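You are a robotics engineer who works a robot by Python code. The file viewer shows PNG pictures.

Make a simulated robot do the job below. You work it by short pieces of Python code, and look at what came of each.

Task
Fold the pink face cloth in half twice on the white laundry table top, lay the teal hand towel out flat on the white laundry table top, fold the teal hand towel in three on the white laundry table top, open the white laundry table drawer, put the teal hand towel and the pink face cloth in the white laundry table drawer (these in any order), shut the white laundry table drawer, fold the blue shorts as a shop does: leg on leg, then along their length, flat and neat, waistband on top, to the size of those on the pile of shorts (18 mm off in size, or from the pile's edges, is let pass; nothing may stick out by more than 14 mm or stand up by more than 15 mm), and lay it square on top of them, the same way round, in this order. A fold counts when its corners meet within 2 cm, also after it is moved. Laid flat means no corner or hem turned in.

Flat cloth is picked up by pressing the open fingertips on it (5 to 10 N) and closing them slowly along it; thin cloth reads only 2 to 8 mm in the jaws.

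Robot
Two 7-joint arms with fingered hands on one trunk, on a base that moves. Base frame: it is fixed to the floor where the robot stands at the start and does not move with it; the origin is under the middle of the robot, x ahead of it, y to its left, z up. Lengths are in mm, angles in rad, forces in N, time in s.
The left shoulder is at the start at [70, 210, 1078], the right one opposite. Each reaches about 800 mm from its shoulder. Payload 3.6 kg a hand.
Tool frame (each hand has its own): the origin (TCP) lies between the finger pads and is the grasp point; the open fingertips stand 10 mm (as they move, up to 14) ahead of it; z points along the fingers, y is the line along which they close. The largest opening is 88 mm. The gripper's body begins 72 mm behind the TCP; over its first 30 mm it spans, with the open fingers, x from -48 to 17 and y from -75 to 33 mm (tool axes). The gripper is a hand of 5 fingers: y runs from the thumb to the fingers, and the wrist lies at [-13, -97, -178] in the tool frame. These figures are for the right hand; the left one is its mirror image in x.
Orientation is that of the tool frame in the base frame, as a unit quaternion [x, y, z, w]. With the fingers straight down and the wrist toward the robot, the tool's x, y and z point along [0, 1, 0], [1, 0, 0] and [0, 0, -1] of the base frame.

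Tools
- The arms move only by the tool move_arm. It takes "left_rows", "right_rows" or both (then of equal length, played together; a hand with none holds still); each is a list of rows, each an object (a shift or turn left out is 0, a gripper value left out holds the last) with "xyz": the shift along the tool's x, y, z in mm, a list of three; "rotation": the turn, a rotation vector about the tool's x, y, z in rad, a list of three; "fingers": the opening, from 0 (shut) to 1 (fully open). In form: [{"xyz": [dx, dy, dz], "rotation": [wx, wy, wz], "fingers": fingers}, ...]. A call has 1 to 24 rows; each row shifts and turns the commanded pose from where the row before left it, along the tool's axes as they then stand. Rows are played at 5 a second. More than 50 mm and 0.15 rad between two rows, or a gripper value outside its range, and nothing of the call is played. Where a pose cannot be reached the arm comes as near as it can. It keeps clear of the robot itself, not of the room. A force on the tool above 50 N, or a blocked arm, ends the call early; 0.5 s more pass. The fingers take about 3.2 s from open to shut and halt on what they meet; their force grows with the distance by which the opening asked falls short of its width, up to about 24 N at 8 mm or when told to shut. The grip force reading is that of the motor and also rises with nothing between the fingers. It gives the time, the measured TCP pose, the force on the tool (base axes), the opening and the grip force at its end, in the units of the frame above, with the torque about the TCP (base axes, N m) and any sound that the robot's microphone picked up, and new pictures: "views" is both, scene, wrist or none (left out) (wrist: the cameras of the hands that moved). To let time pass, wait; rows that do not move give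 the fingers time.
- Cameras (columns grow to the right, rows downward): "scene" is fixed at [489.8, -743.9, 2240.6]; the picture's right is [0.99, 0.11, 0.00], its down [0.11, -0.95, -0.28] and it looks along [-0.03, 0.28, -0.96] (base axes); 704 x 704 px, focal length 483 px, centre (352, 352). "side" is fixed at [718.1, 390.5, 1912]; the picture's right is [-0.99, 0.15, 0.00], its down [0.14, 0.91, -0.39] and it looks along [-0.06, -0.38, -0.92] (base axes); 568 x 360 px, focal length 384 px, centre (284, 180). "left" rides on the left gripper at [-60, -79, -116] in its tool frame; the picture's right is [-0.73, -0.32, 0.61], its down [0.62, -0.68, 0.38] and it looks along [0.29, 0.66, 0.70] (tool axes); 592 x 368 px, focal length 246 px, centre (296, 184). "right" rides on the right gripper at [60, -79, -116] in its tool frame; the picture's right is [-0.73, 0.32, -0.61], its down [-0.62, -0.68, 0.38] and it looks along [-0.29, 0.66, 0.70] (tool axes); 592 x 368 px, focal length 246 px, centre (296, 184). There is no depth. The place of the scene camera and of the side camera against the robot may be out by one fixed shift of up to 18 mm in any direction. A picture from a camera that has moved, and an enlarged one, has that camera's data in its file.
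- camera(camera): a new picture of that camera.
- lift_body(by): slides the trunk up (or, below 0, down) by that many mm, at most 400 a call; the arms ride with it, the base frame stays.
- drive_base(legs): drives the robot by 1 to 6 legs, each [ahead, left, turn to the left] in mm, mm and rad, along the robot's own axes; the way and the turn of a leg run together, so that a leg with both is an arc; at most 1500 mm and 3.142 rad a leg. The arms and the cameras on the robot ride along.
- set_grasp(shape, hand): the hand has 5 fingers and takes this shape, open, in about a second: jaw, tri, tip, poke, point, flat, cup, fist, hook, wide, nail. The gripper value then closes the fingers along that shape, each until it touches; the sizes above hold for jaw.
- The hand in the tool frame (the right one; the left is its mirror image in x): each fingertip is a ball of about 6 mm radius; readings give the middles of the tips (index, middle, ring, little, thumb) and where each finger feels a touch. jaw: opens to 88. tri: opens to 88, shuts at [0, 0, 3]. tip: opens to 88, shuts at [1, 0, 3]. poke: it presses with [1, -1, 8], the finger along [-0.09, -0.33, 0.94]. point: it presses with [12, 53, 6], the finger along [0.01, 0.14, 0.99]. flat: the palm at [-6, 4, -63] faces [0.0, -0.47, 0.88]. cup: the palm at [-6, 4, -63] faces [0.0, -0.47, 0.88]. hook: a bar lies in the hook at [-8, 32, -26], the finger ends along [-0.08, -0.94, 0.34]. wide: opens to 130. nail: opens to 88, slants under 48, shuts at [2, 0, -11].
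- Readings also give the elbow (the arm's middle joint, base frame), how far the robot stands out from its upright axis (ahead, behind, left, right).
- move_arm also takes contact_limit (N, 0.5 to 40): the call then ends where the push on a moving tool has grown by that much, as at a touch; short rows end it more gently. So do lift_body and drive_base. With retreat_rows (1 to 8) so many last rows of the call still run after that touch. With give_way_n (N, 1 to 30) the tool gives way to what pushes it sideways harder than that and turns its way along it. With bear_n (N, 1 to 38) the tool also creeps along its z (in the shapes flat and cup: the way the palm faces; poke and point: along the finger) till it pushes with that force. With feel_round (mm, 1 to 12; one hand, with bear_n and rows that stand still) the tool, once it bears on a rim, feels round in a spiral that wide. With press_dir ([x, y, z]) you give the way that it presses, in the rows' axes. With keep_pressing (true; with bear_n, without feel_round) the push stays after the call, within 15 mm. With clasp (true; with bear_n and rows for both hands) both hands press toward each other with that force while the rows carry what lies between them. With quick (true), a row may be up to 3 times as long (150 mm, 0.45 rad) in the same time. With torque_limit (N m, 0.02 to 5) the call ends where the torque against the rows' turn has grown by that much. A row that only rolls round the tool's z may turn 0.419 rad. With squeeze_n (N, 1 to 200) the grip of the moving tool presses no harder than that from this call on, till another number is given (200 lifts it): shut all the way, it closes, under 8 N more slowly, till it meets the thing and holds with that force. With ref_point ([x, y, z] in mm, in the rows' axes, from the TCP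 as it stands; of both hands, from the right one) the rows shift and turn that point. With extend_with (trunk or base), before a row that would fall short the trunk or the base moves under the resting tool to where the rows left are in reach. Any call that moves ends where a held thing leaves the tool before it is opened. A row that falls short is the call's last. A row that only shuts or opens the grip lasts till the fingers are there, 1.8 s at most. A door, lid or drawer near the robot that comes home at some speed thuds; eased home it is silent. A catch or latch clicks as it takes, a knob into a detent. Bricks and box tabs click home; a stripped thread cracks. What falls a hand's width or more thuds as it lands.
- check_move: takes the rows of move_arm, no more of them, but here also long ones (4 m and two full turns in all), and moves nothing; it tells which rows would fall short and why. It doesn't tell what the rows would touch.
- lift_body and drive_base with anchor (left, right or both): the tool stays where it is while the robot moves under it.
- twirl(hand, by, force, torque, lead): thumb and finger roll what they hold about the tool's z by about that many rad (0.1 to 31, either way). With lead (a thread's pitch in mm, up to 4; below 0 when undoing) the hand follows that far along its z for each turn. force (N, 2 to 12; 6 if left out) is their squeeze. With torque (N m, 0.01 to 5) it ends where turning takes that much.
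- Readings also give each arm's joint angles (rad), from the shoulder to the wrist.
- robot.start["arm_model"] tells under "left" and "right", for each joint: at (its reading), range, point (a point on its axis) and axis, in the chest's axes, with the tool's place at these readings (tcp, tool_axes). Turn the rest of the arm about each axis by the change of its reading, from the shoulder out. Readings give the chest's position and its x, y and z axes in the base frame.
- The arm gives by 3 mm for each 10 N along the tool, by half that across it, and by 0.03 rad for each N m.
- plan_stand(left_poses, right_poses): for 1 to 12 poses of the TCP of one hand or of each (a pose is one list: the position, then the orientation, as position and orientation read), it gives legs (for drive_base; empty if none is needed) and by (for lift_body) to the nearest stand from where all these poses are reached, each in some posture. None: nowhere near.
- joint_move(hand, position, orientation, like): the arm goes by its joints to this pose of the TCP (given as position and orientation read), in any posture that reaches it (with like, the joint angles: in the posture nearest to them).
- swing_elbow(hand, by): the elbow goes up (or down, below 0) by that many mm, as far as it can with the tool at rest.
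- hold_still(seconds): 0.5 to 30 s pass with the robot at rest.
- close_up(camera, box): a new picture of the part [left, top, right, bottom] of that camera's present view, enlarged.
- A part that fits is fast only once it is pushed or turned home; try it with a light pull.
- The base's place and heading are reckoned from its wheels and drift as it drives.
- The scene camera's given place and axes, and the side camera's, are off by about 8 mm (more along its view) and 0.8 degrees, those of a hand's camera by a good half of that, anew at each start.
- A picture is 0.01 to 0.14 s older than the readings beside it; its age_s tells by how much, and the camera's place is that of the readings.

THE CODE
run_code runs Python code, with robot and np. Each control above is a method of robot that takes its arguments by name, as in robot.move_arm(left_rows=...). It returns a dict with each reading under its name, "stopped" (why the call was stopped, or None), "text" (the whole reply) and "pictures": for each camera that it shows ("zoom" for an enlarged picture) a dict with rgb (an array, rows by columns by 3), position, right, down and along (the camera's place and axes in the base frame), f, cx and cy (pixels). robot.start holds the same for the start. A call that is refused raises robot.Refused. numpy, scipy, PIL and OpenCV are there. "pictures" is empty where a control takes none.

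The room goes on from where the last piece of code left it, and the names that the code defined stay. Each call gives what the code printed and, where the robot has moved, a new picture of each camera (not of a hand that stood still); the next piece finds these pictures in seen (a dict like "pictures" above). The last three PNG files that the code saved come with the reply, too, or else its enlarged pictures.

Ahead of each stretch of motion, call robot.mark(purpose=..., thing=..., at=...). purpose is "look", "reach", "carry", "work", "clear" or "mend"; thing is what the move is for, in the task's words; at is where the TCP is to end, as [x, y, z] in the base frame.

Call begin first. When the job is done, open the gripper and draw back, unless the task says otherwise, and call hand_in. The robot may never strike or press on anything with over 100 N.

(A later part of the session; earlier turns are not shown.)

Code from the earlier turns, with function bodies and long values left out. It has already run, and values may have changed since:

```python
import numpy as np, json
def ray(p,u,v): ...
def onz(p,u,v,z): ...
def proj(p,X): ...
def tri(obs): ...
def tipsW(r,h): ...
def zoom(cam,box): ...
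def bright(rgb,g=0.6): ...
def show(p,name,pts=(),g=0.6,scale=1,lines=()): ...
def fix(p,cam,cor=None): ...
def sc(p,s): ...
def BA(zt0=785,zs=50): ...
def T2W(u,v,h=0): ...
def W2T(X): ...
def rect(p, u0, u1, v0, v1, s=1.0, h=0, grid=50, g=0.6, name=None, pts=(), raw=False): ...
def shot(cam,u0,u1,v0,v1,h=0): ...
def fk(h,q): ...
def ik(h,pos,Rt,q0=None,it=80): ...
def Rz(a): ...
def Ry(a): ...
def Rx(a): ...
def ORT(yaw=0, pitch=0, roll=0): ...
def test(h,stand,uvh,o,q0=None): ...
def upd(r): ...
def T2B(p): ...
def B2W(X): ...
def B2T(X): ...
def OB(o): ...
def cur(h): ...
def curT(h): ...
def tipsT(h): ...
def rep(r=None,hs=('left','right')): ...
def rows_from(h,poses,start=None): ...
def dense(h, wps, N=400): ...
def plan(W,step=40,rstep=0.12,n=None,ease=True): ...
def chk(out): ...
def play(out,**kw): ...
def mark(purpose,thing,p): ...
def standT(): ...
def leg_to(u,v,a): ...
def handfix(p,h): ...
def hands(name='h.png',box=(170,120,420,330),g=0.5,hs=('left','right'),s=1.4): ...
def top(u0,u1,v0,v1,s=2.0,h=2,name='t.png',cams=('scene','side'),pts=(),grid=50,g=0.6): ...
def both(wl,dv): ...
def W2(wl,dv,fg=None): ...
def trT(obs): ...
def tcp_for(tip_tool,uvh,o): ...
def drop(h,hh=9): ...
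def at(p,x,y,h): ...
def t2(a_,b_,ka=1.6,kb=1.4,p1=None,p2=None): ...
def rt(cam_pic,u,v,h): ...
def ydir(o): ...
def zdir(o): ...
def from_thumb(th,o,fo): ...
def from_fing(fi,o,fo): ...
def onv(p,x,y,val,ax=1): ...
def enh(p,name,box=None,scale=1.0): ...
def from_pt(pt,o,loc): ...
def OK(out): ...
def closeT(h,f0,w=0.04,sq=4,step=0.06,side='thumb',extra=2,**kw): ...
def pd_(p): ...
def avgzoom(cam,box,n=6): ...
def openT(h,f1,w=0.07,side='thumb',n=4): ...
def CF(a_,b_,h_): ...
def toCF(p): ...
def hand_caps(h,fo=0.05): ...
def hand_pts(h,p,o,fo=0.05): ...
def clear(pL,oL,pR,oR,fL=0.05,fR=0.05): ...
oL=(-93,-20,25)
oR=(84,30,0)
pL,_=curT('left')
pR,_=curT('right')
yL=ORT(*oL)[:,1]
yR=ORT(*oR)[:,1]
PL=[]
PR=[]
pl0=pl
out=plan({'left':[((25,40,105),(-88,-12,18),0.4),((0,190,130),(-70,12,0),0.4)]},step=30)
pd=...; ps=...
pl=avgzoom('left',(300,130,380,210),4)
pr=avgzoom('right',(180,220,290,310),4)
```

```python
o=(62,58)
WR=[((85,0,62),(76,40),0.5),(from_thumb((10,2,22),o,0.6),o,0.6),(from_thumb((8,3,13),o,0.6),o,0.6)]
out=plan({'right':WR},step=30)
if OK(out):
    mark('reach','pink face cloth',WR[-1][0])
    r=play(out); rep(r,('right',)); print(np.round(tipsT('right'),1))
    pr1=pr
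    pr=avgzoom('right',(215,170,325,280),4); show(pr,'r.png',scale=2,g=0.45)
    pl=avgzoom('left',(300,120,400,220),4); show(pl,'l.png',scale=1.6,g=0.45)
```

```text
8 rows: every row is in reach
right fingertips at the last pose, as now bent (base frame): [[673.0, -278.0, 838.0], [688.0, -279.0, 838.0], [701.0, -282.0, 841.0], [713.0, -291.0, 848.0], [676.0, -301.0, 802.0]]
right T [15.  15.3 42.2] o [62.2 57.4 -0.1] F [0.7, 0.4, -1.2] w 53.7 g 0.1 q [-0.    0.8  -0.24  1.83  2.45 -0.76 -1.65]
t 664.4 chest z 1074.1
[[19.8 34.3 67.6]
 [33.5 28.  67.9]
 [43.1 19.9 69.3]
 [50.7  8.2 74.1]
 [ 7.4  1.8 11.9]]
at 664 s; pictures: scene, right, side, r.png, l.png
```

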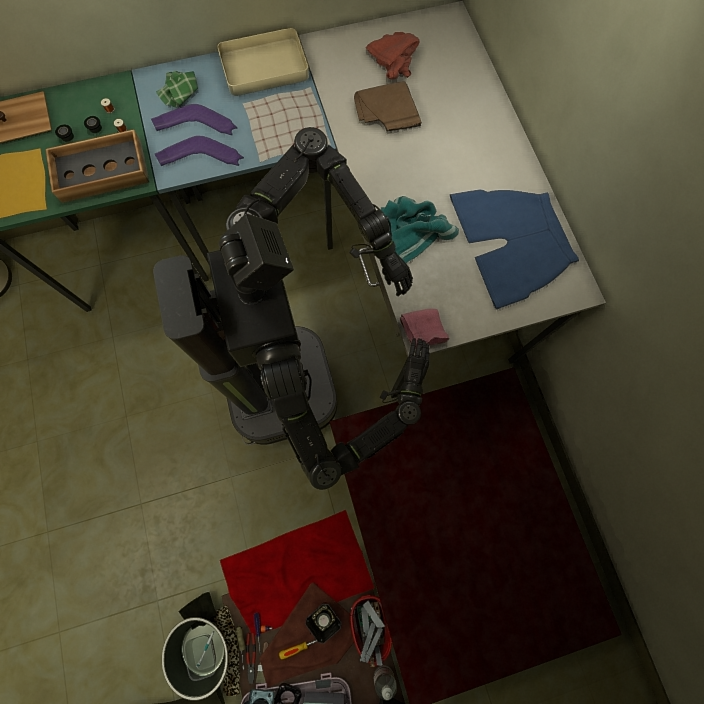

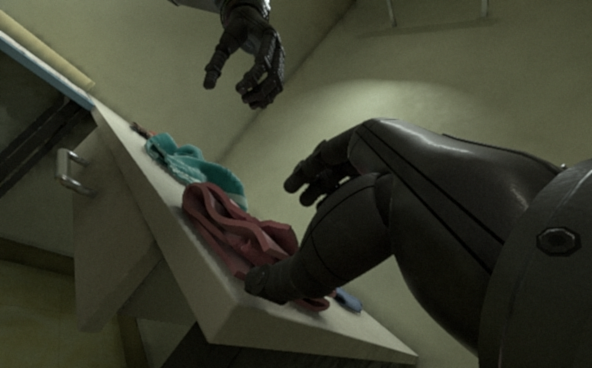

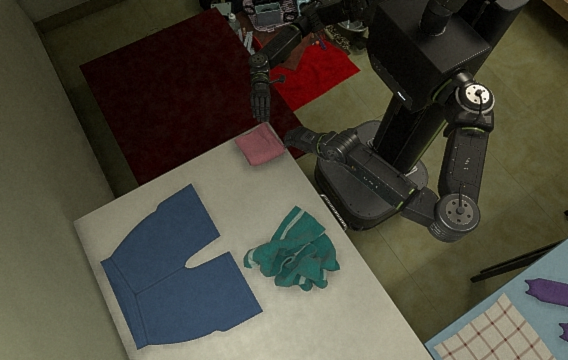

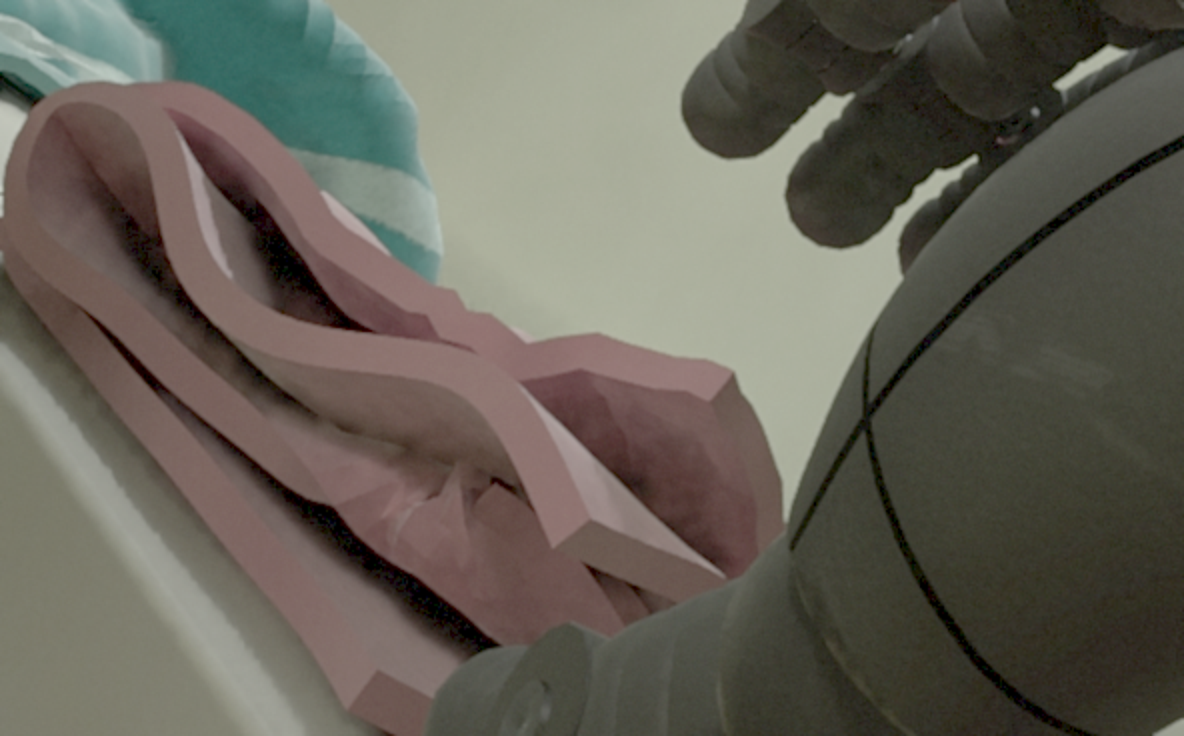

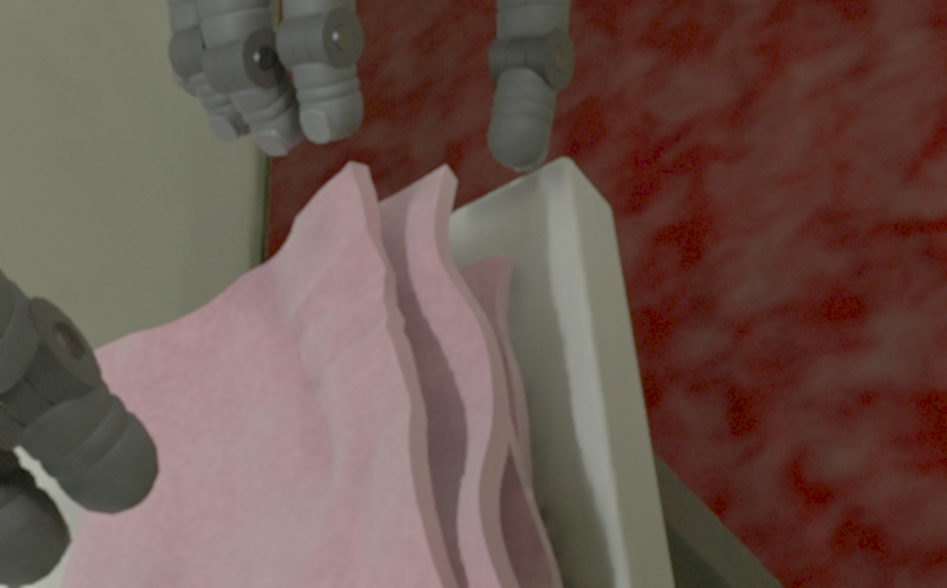

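```python
print('BR',onv(pr,363/2,690/2,26.9),'TL',onv(pr,572/2,533/2,18.8),'BL',onv(pr,722/2,388/2,25))
for vv in (30,34,38,42,46): print(vv,onv(pr,447/2,565/2,vv),onv(pr,462/2,465/2,vv))
pr=avgzoom('right',(240,225,290,275),8); show(pr,'r.png',scale=2,g=0.4)
```

```text
BR [17.5 26.9  3.4] TL [18.2 18.8 25.7] BL [30.5 25.  44. ]
30 [19.7 30.  15.7] [13.3 30.  24.1]
34 [23.9 34.  14.8] [17.2 34.  23.5]
38 [28.1 38.  13.8] [21.2 38.  22.9]
42 [32.3 42.  12.9] [25.2 42.  22.3]
46 [36.5 46.  12. ] [29.2 46.  21.7]
at 664 s; pictures: r.png
```

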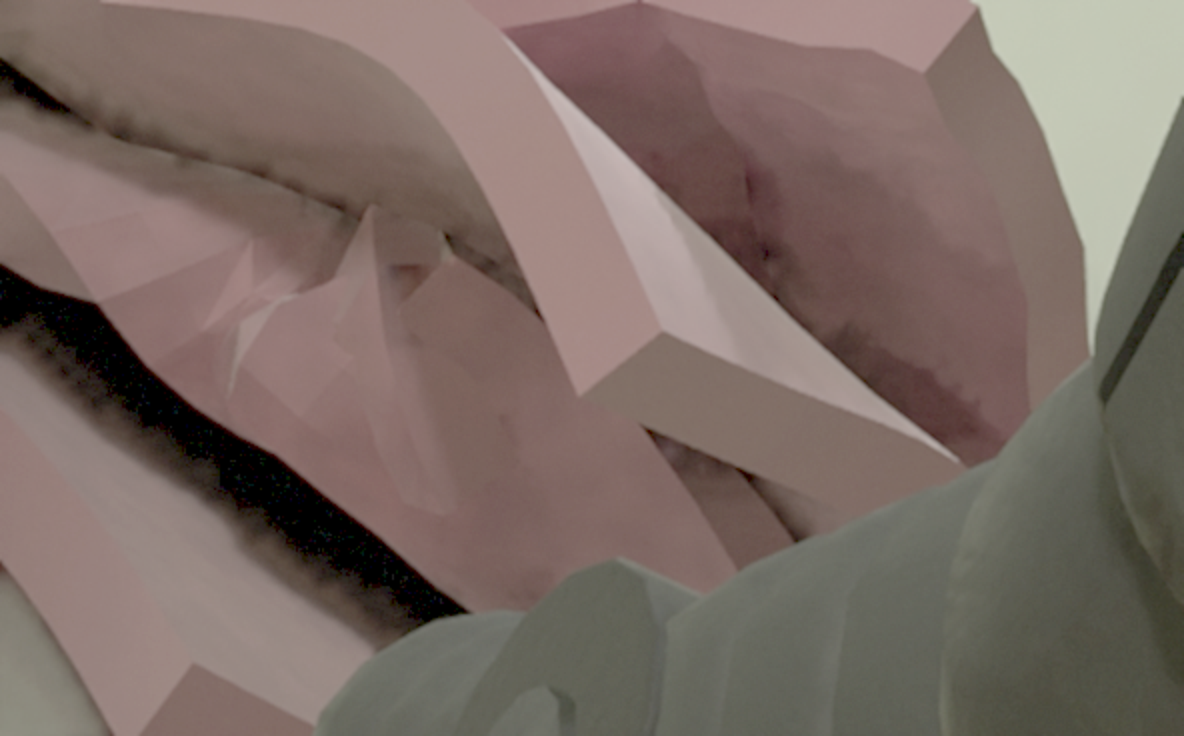

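```python
pl=avgzoom('left',(310,150,400,250),4); show(pl,'l.png',scale=2,g=0.45)
pr=avgzoom('right',(170,170,280,280),4); show(pr,'r.png',scale=2,g=0.45)
for uu in (5,10,15):
    for vv,hh in [(80,10),(100,10),(120,10),(100,28),(120,28)]:
        print((uu,vv,hh),np.round(np.array(proj(pl,T2W(uu,vv,hh)))*2),np.round(np.array(proj(pr,T2W(uu,vv,hh)))*2))
top(-20,160,0,160,4.5,12,'top.png',grid=20)
```

```text
(5, 80, 10) [686. 283.] [394. 317.]
(5, 100, 10) [700. 390.] [332. 243.]
(5, 120, 10) [716. 507.] [279. 179.]
(5, 100, 28) [637. 329.] [436. 121.]
(5, 120, 28) [650. 448.] [376.  66.]
(10, 80, 10) [657. 295.] [429. 336.]
(10, 100, 10) [669. 401.] [366. 262.]
(10, 120, 10) [684. 518.] [311. 198.]
(10, 100, 28) [605. 341.] [467. 142.]
(10, 120, 28) [617. 459.] [406.  87.]
(15, 80, 10) [628. 306.] [463. 355.]
(15, 100, 10) [639. 412.] [398. 281.]
(15, 120, 10) [652. 528.] [342. 217.]
(15, 100, 28) [575. 353.] [497. 163.]
(15, 120, 28) [584. 471.] [436. 107.]
at 664 s; pictures: l.png, r.png, top.png
```

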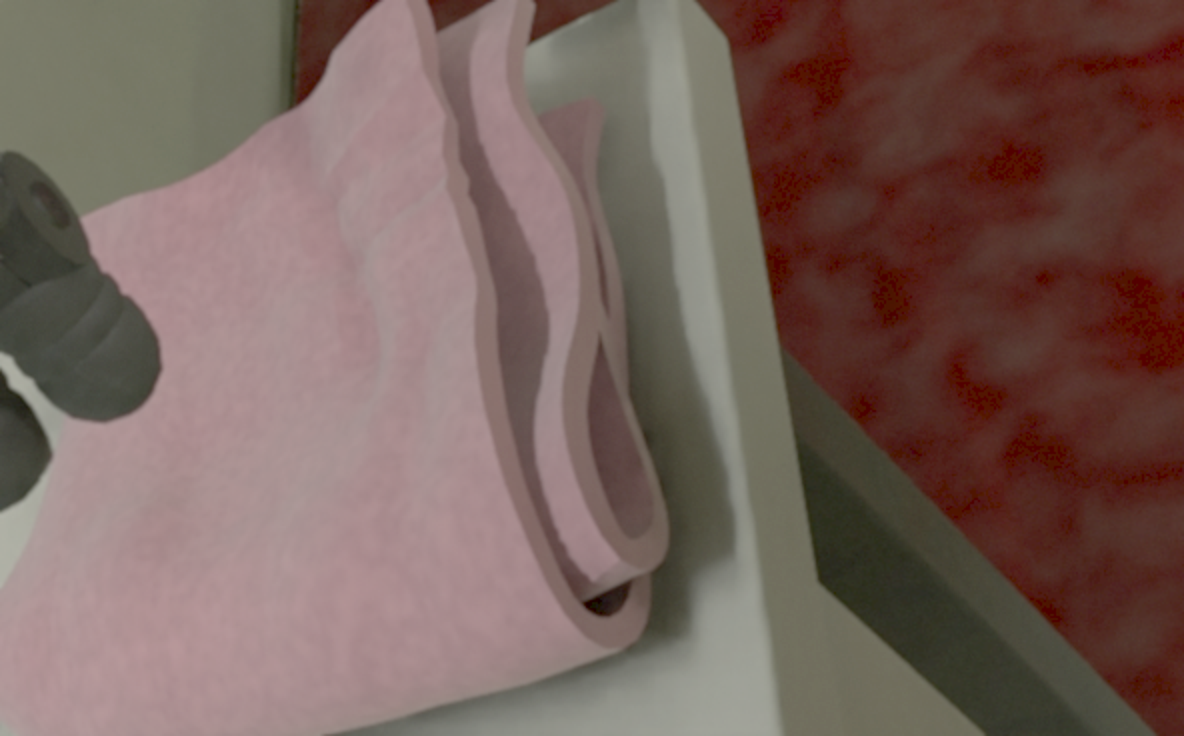

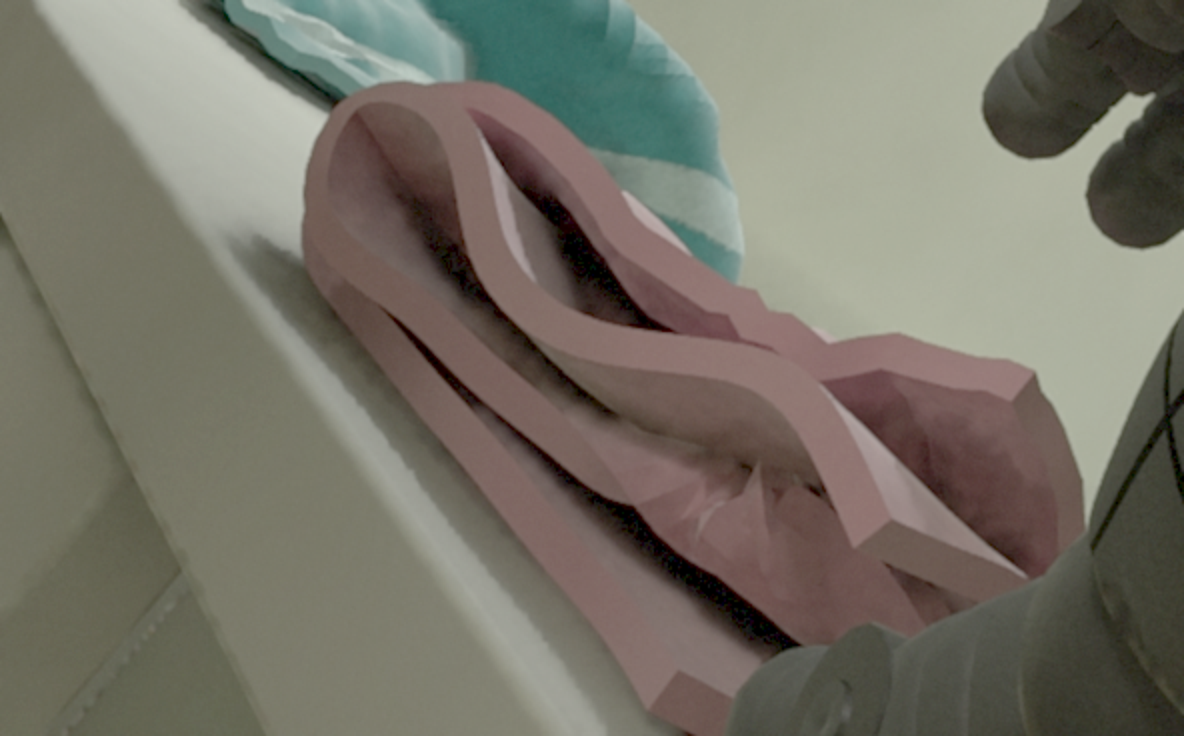

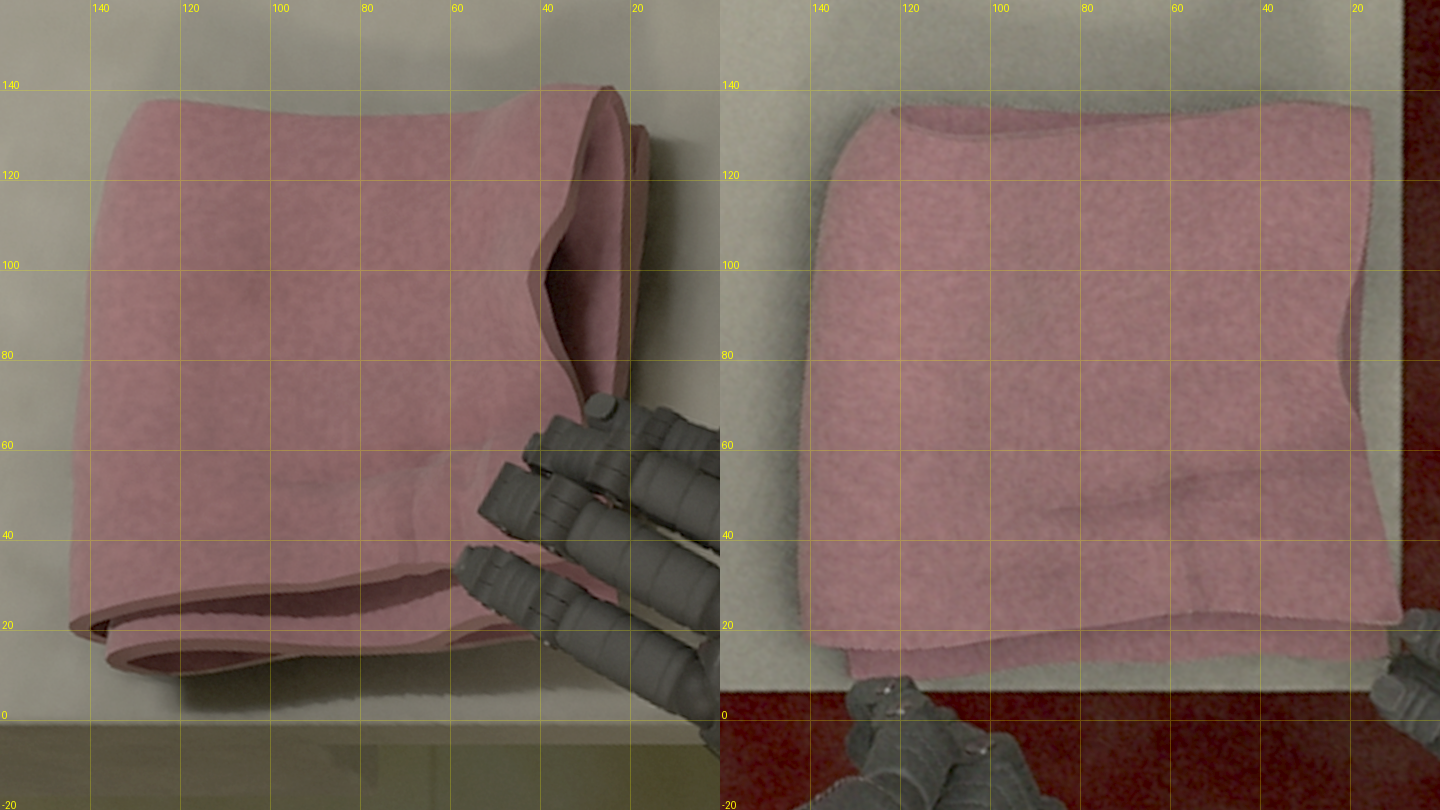

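```python
o=(62,58)
WR=[(from_thumb((22,12,12.5),o,0.6),o,0.6),(from_thumb((35,25,12.5),o,0.6),o,0.6)]
oL=(-30,48)
WL=[((-20,150,85),(-48,32),0.45),(from_thumb((-12,122,22),oL,0.45),oL,0.45)]
out=plan({'right':WR,'left':WL},step=25,n=12)
if OK(out):
    mark('mend','pink face cloth',from_thumb((38,30,38),o,0.05))
    r=play(out); print(r['stopped']); print(np.round(tipsT('right'),1))
    seq=[(0.53,(35.5,26,17)),(0.46,(36.5,27,22)),(0.38,(37.5,28.5,27)),(0.3,(38,30,31)),(0.22,(38,30,34)),(0.14,(38,30,36)),(0.07,(38,30,37)),(0,(38,30,38)),(0,(38,30,38)),(0,(38,30,38)),(0,(38,30,38))]
    poses=[(T2B(from_thumb(th_,o,max(ff,0.05))),OB(o),ff) for ff,th_ in seq]
    r=upd(robot.move_arm(right_rows=rows_from('right',poses),squeeze_n=5)); rep(r); print(np.round(tipsT('right'),1))
    pr=avgzoom('right',(140,150,330,330),3); show(pr,'r.png',scale=2,g=0.45)
    pl=avgzoom('left',(220,60,440,300),3); show(pl,'l.png',scale=2,g=0.45)
    top(-20,160,0,160,4.5,12,'top.png',grid=20)
```

```text
12 rows: every row is in reach
left fingertips at the last pose, as now bent (base frame): [[644.0, -214.0, 837.0], [645.0, -200.0, 838.0], [646.0, -186.0, 840.0], [641.0, -172.0, 849.0], [613.0, -205.0, 803.0]]
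right fingertips at the last pose, as now bent (base frame): [[690.0, -240.0, 847.0], [705.0, -242.0, 847.0], [717.0, -245.0, 850.0], [728.0, -254.0, 854.0], [692.0, -275.0, 792.0]]
None
[[47.3 57.1 67.3]
 [61.  50.8 67.6]
 [70.6 42.7 69.1]
 [78.1 30.9 73.7]
 [35.7 25.5 10.9]]
left T [  1.2 113.7  43.1] o [-29.8  47.8  -0.1] F [1.0, 1.6, 1.2] w 38.1 g 0.1 q [ 0.61  0.5  -1.38  2.16 -0.66 -1.02  1.32]
right T [38.7 32.2 47. ] o [61.7 57.9  0.6] F [0.3, 0.6, -1.4] w 3.9 g 4.9 q [ 0.11  0.76 -0.32  1.77  2.42 -0.73 -1.62]
t 670.5 chest z 1074.1
[[36.7 40.  52.6]
 [49.9 33.2 52.1]
 [59.6 22.1 49.3]
 [68.5  9.1 55.7]
 [37.3 30.  38.9]]
at 671 s; pictures: scene, right, left, side, r.png, l.png, top.png
```

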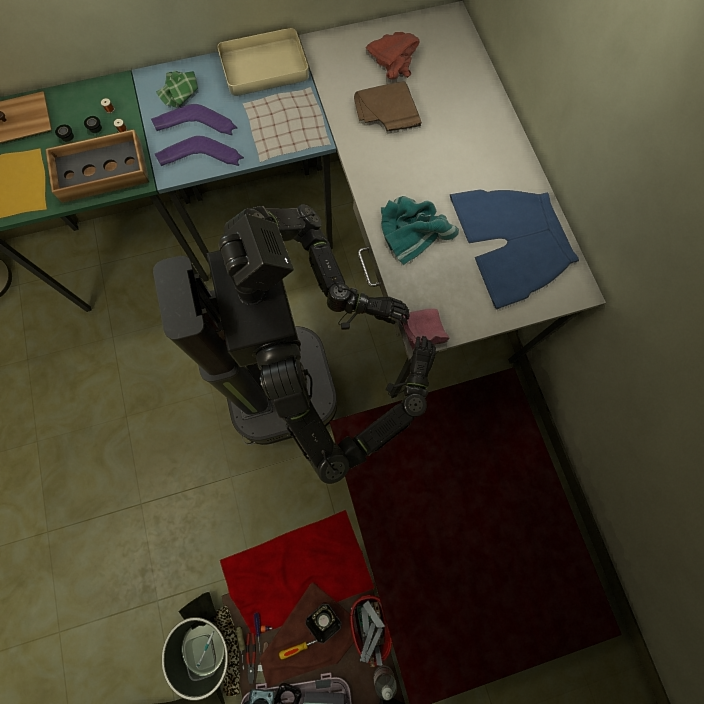

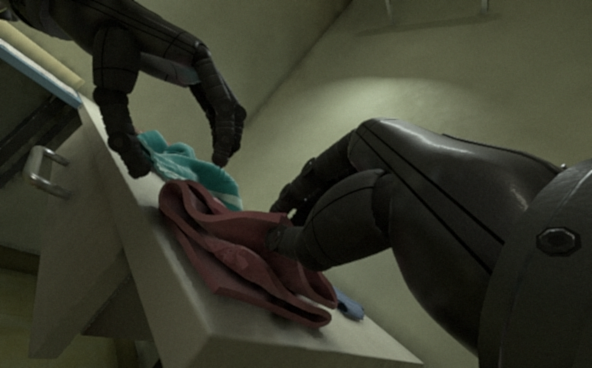

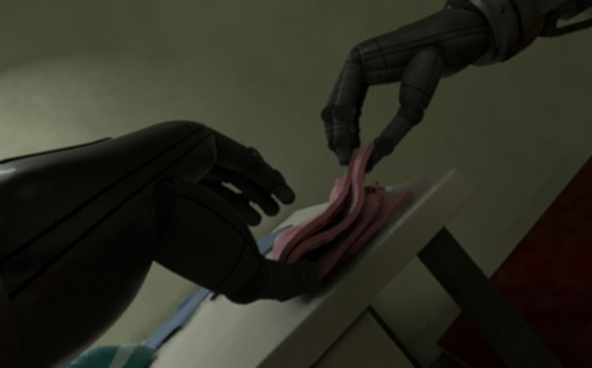

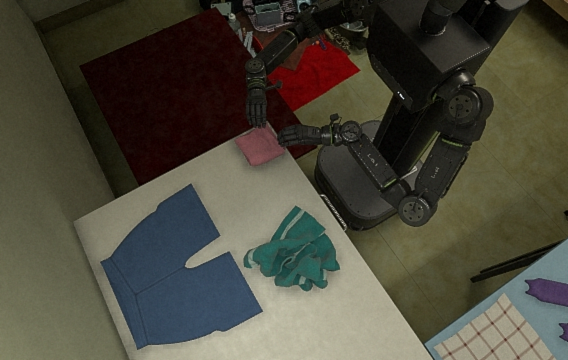

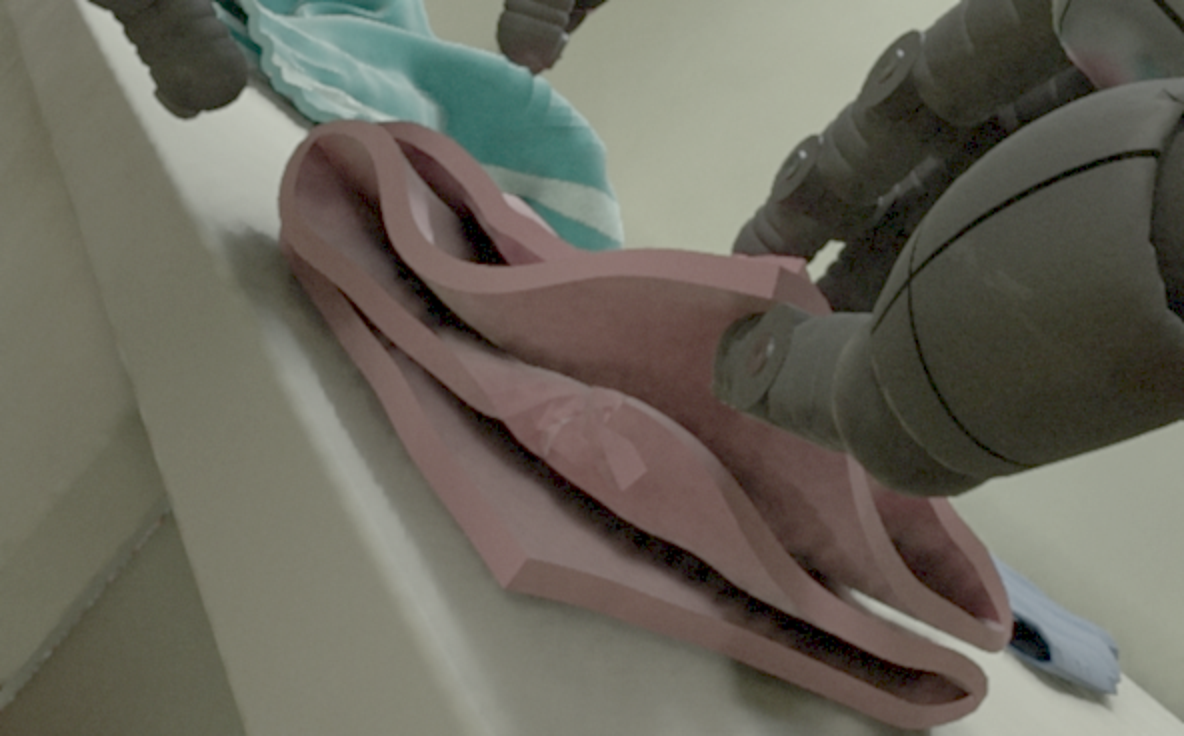

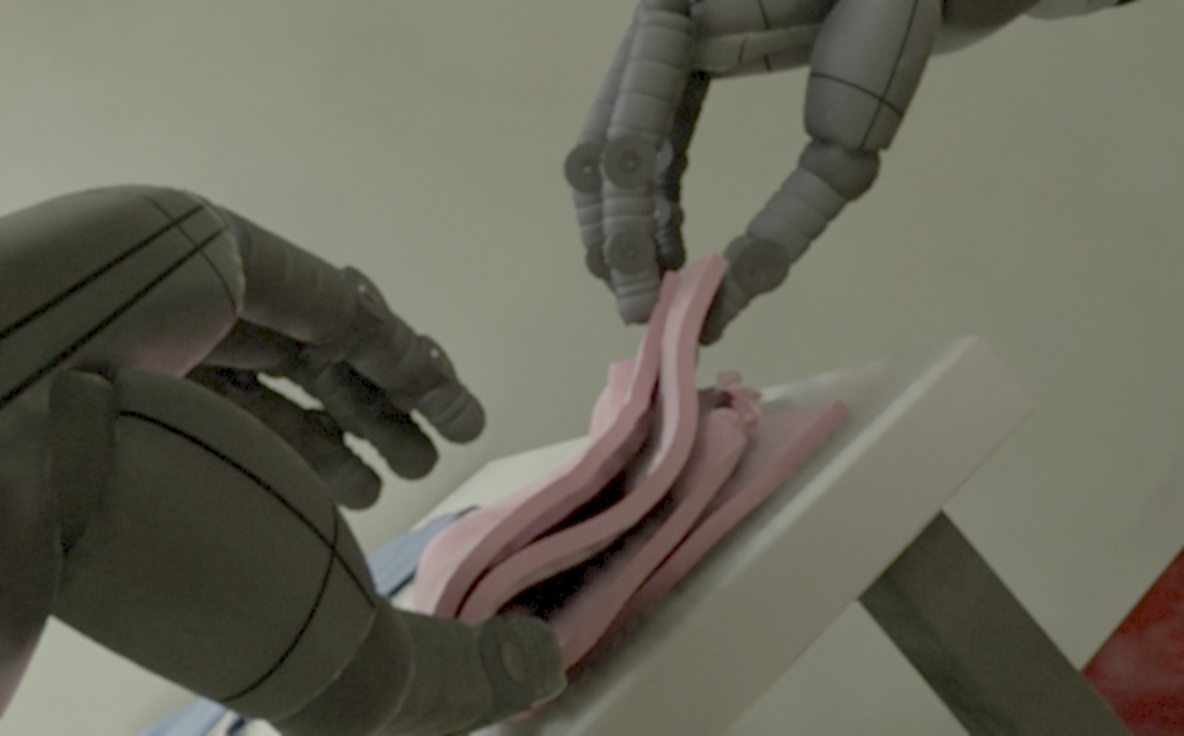

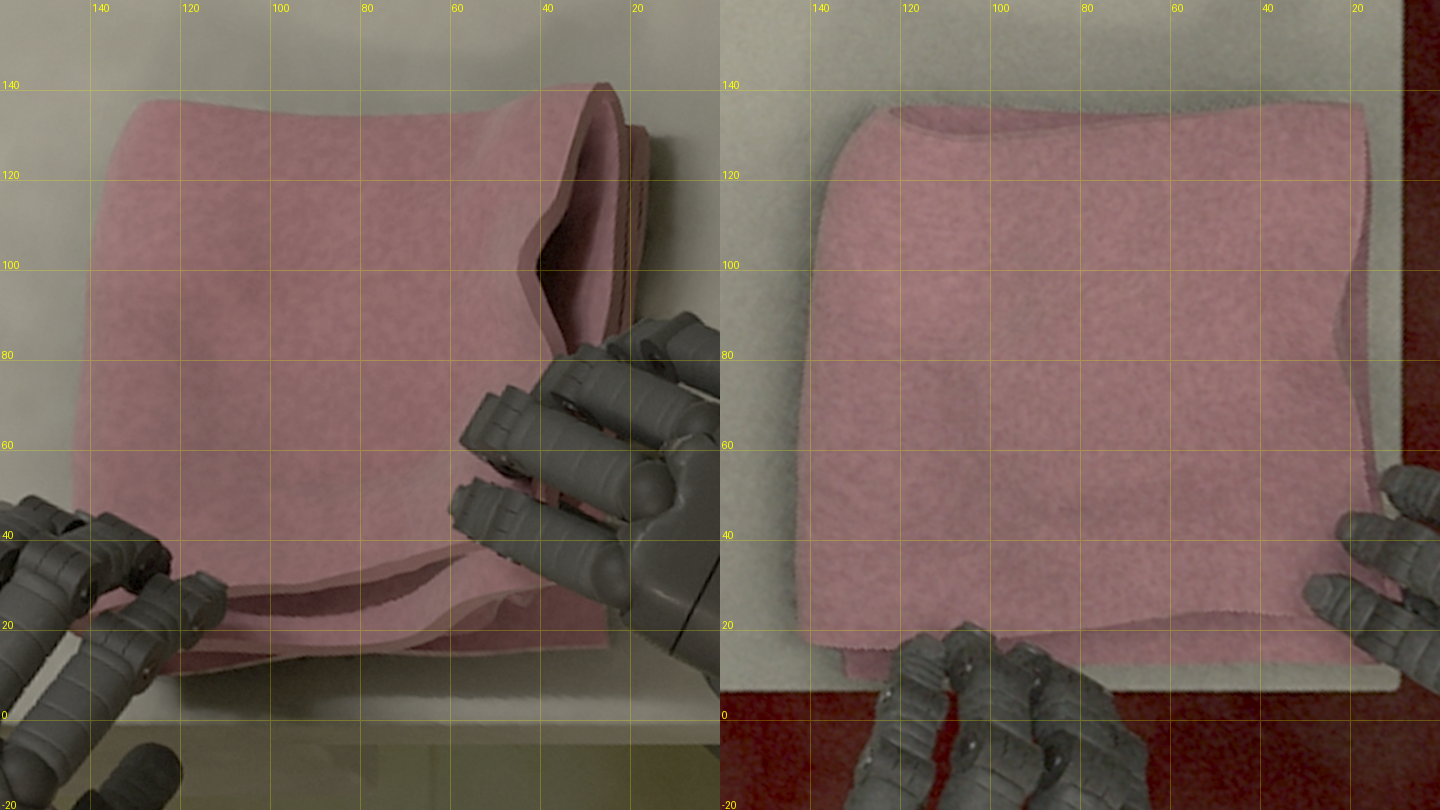

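```python
print('BR',trT([(pr,516/2,575/2),(pl,845/2,407/2)]))
print('TL',trT([(pr,778/2,283/2),(pl,720/2,260/2)]))
print('BL',trT([(pr,802/2,262/2),(pl,672/2,273/2)]))
pl=avgzoom('left',(355,165,405,215),6); show(pl,'l.png',scale=2,g=0.45)
pr=avgzoom('right',(215,235,265,290),6); show(pr,'r.png',scale=2,g=0.45)
```

```text
BR (array([20.6, 27.9,  3.6]), [0.9, 0.9])
TL (array([24.8, 26. , 49.1]), [0.0, 0.0])
BL (array([33.8, 33. , 53.8]), [0.0, 0.0])
at 671 s; pictures: l.png, r.png
```

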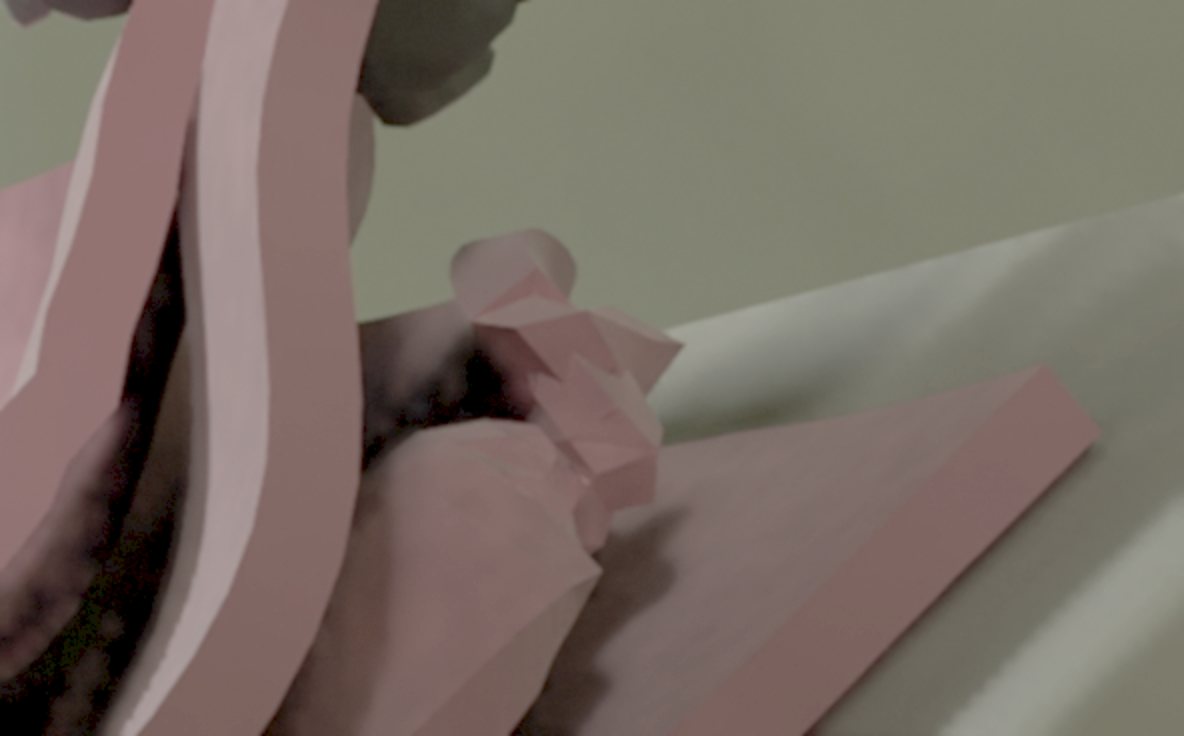

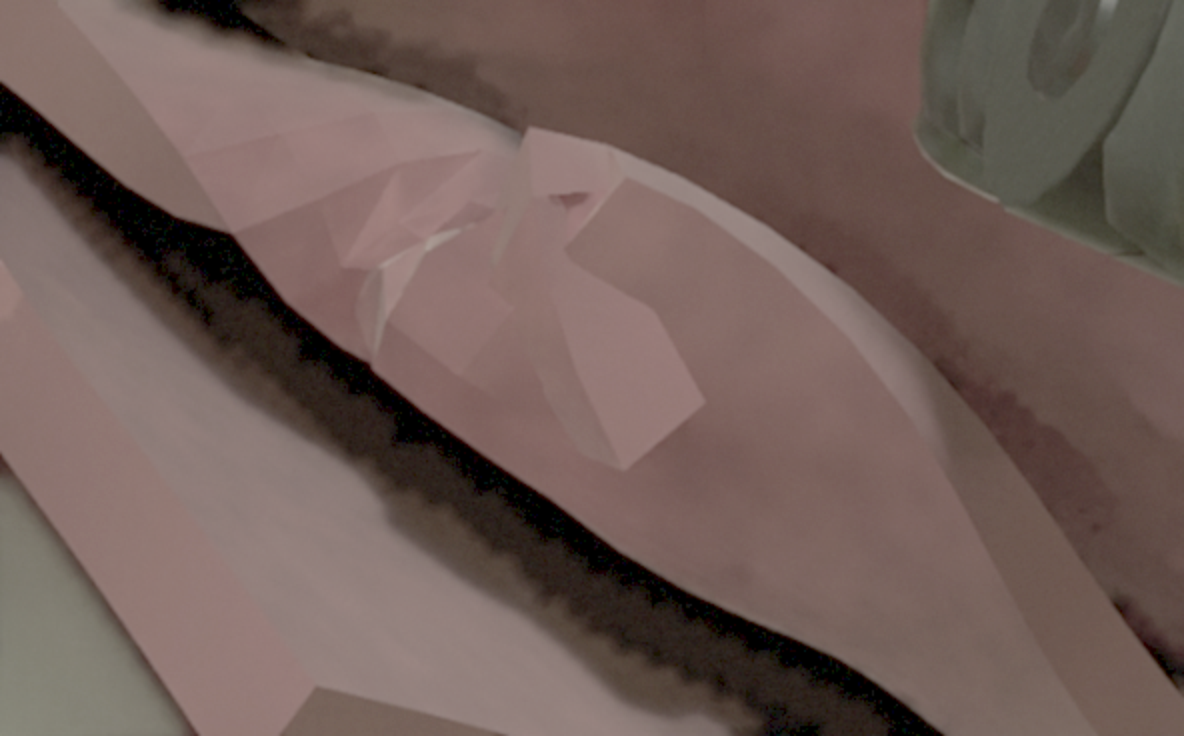

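```python
print('tab a',trT([(pr,624/2,470/2),(pl,684/2,346/2)]))
print('tab b',trT([(pr,706/2,402/2),(pl,684/2,346/2)]))
print('apex',trT([(pr,528/2,128/2),(pl,478/2,322/2)]))
print('BR top',trT([(pr,316/2,686/2),(pl,1045/2,365/2)]))
print(np.round(tipsT('left'),1))
```

```text
tab a (array([34. , 34.6, 15.2]), [0.7, 0.7])
tab b (array([34.9, 34.5, 17.1]), [1.3, 1.3])
apex (array([28. , 45.3, 23.9]), [1.4, 1.4])
BR top (array([20.2, 27.7,  6.1]), [0.9, 0.9])
[[ 15.9 100.1  58.1]
 [ 22.9 112.1  60.1]
 [ 28.3 124.5  61.6]
 [ 28.6 139.3  70.9]
 [-12.7 121.7  21.1]]
at 671 s; pictures: none, as the robot has not moved
```

```python
oL=(-30,52)
out=plan({'left':[(from_thumb((4,116,19.5),oL,0.45),oL,0.45),(from_thumb((17,110,19),oL,0.45),oL,0.45)]},step=9)
pR,oR=curT('right')
print(clear(from_thumb((17,110,15),oL,0.45),oL+(0,),pR+[8,20,0],oR,0.45,0.05))
if OK(out):
    mark('mend','pink face cloth',from_thumb((17,110,15),oL,0.45))
    r=play(out)
    r=upd(robot.move_arm(left_rows=[{},{},{},{},{}],bear_n=3,press_dir=pd_(52),keep_pressing=True)); rep(r,('left',)); print(np.round(tipsT('left'),1))
    out=plan({'right':[(pR+[5,12,3],(62,58),None),(pR+[8,21,0],(62,60),None)]},step=5)
    if OK(out):
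        r=play(out); rep(r)
    pr=avgzoom('right',(140,130,330,330),3); show(pr,'r.png',scale=2,g=0.45)
    pl=avgzoom('left',(220,60,440,300),3); show(pl,'l.png',scale=2,g=0.45)
    top(-20,160,0,160,4.5,12,'top.png',grid=20)
```

```text
(13.2, 0, 0)
5 rows: every row is in reach
left fingertips at the last pose, as now bent (base frame): [[675.0, -213.0, 838.0], [676.0, -199.0, 840.0], [676.0, -185.0, 841.0], [671.0, -171.0, 849.0], [643.0, -204.0, 798.0]]
left T [ 29.3 102.9  38.5] o [-30.   51.7   0.3] F [0.7, 0.9, 1.6] w 38.1 g 0.0 q [ 0.62  0.46 -1.37  2.03 -0.76 -0.93  1.42]
t 673.2 chest z 1072.8
[[ 43.1  89.9  54.8]
 [ 50.  102.   56.9]
 [ 55.3 114.4  58.3]
 [ 55.  129.5  67.1]
 [ 16.8 110.3  15.4]]
7 rows: every row is in reach
right fingertips at the last pose, as now bent (base frame): [[687.0, -238.0, 832.0], [701.0, -239.0, 832.0], [714.0, -246.0, 829.0], [726.0, -255.0, 836.0], [691.0, -247.0, 819.0]]
left T [ 29.3 103.4  36. ] o [-30.   51.7   0.3] F [1.1, 0.3, 1.4] w 39.0 g 0.0 q [ 0.62  0.46 -1.37  2.03 -0.76 -0.92  1.42]
right T [47.2 52.8 47.3] o [62.  60.  -0.3] F [0.4, -0.4, -2.0] w 4.2 g 5.6 q [ 0.14  0.7  -0.35  1.76  2.4  -0.7  -1.62]
t 675.1 chest z 1072.8
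at 675 s; pictures: scene, right, left, side, r.png, l.png, top.png
```

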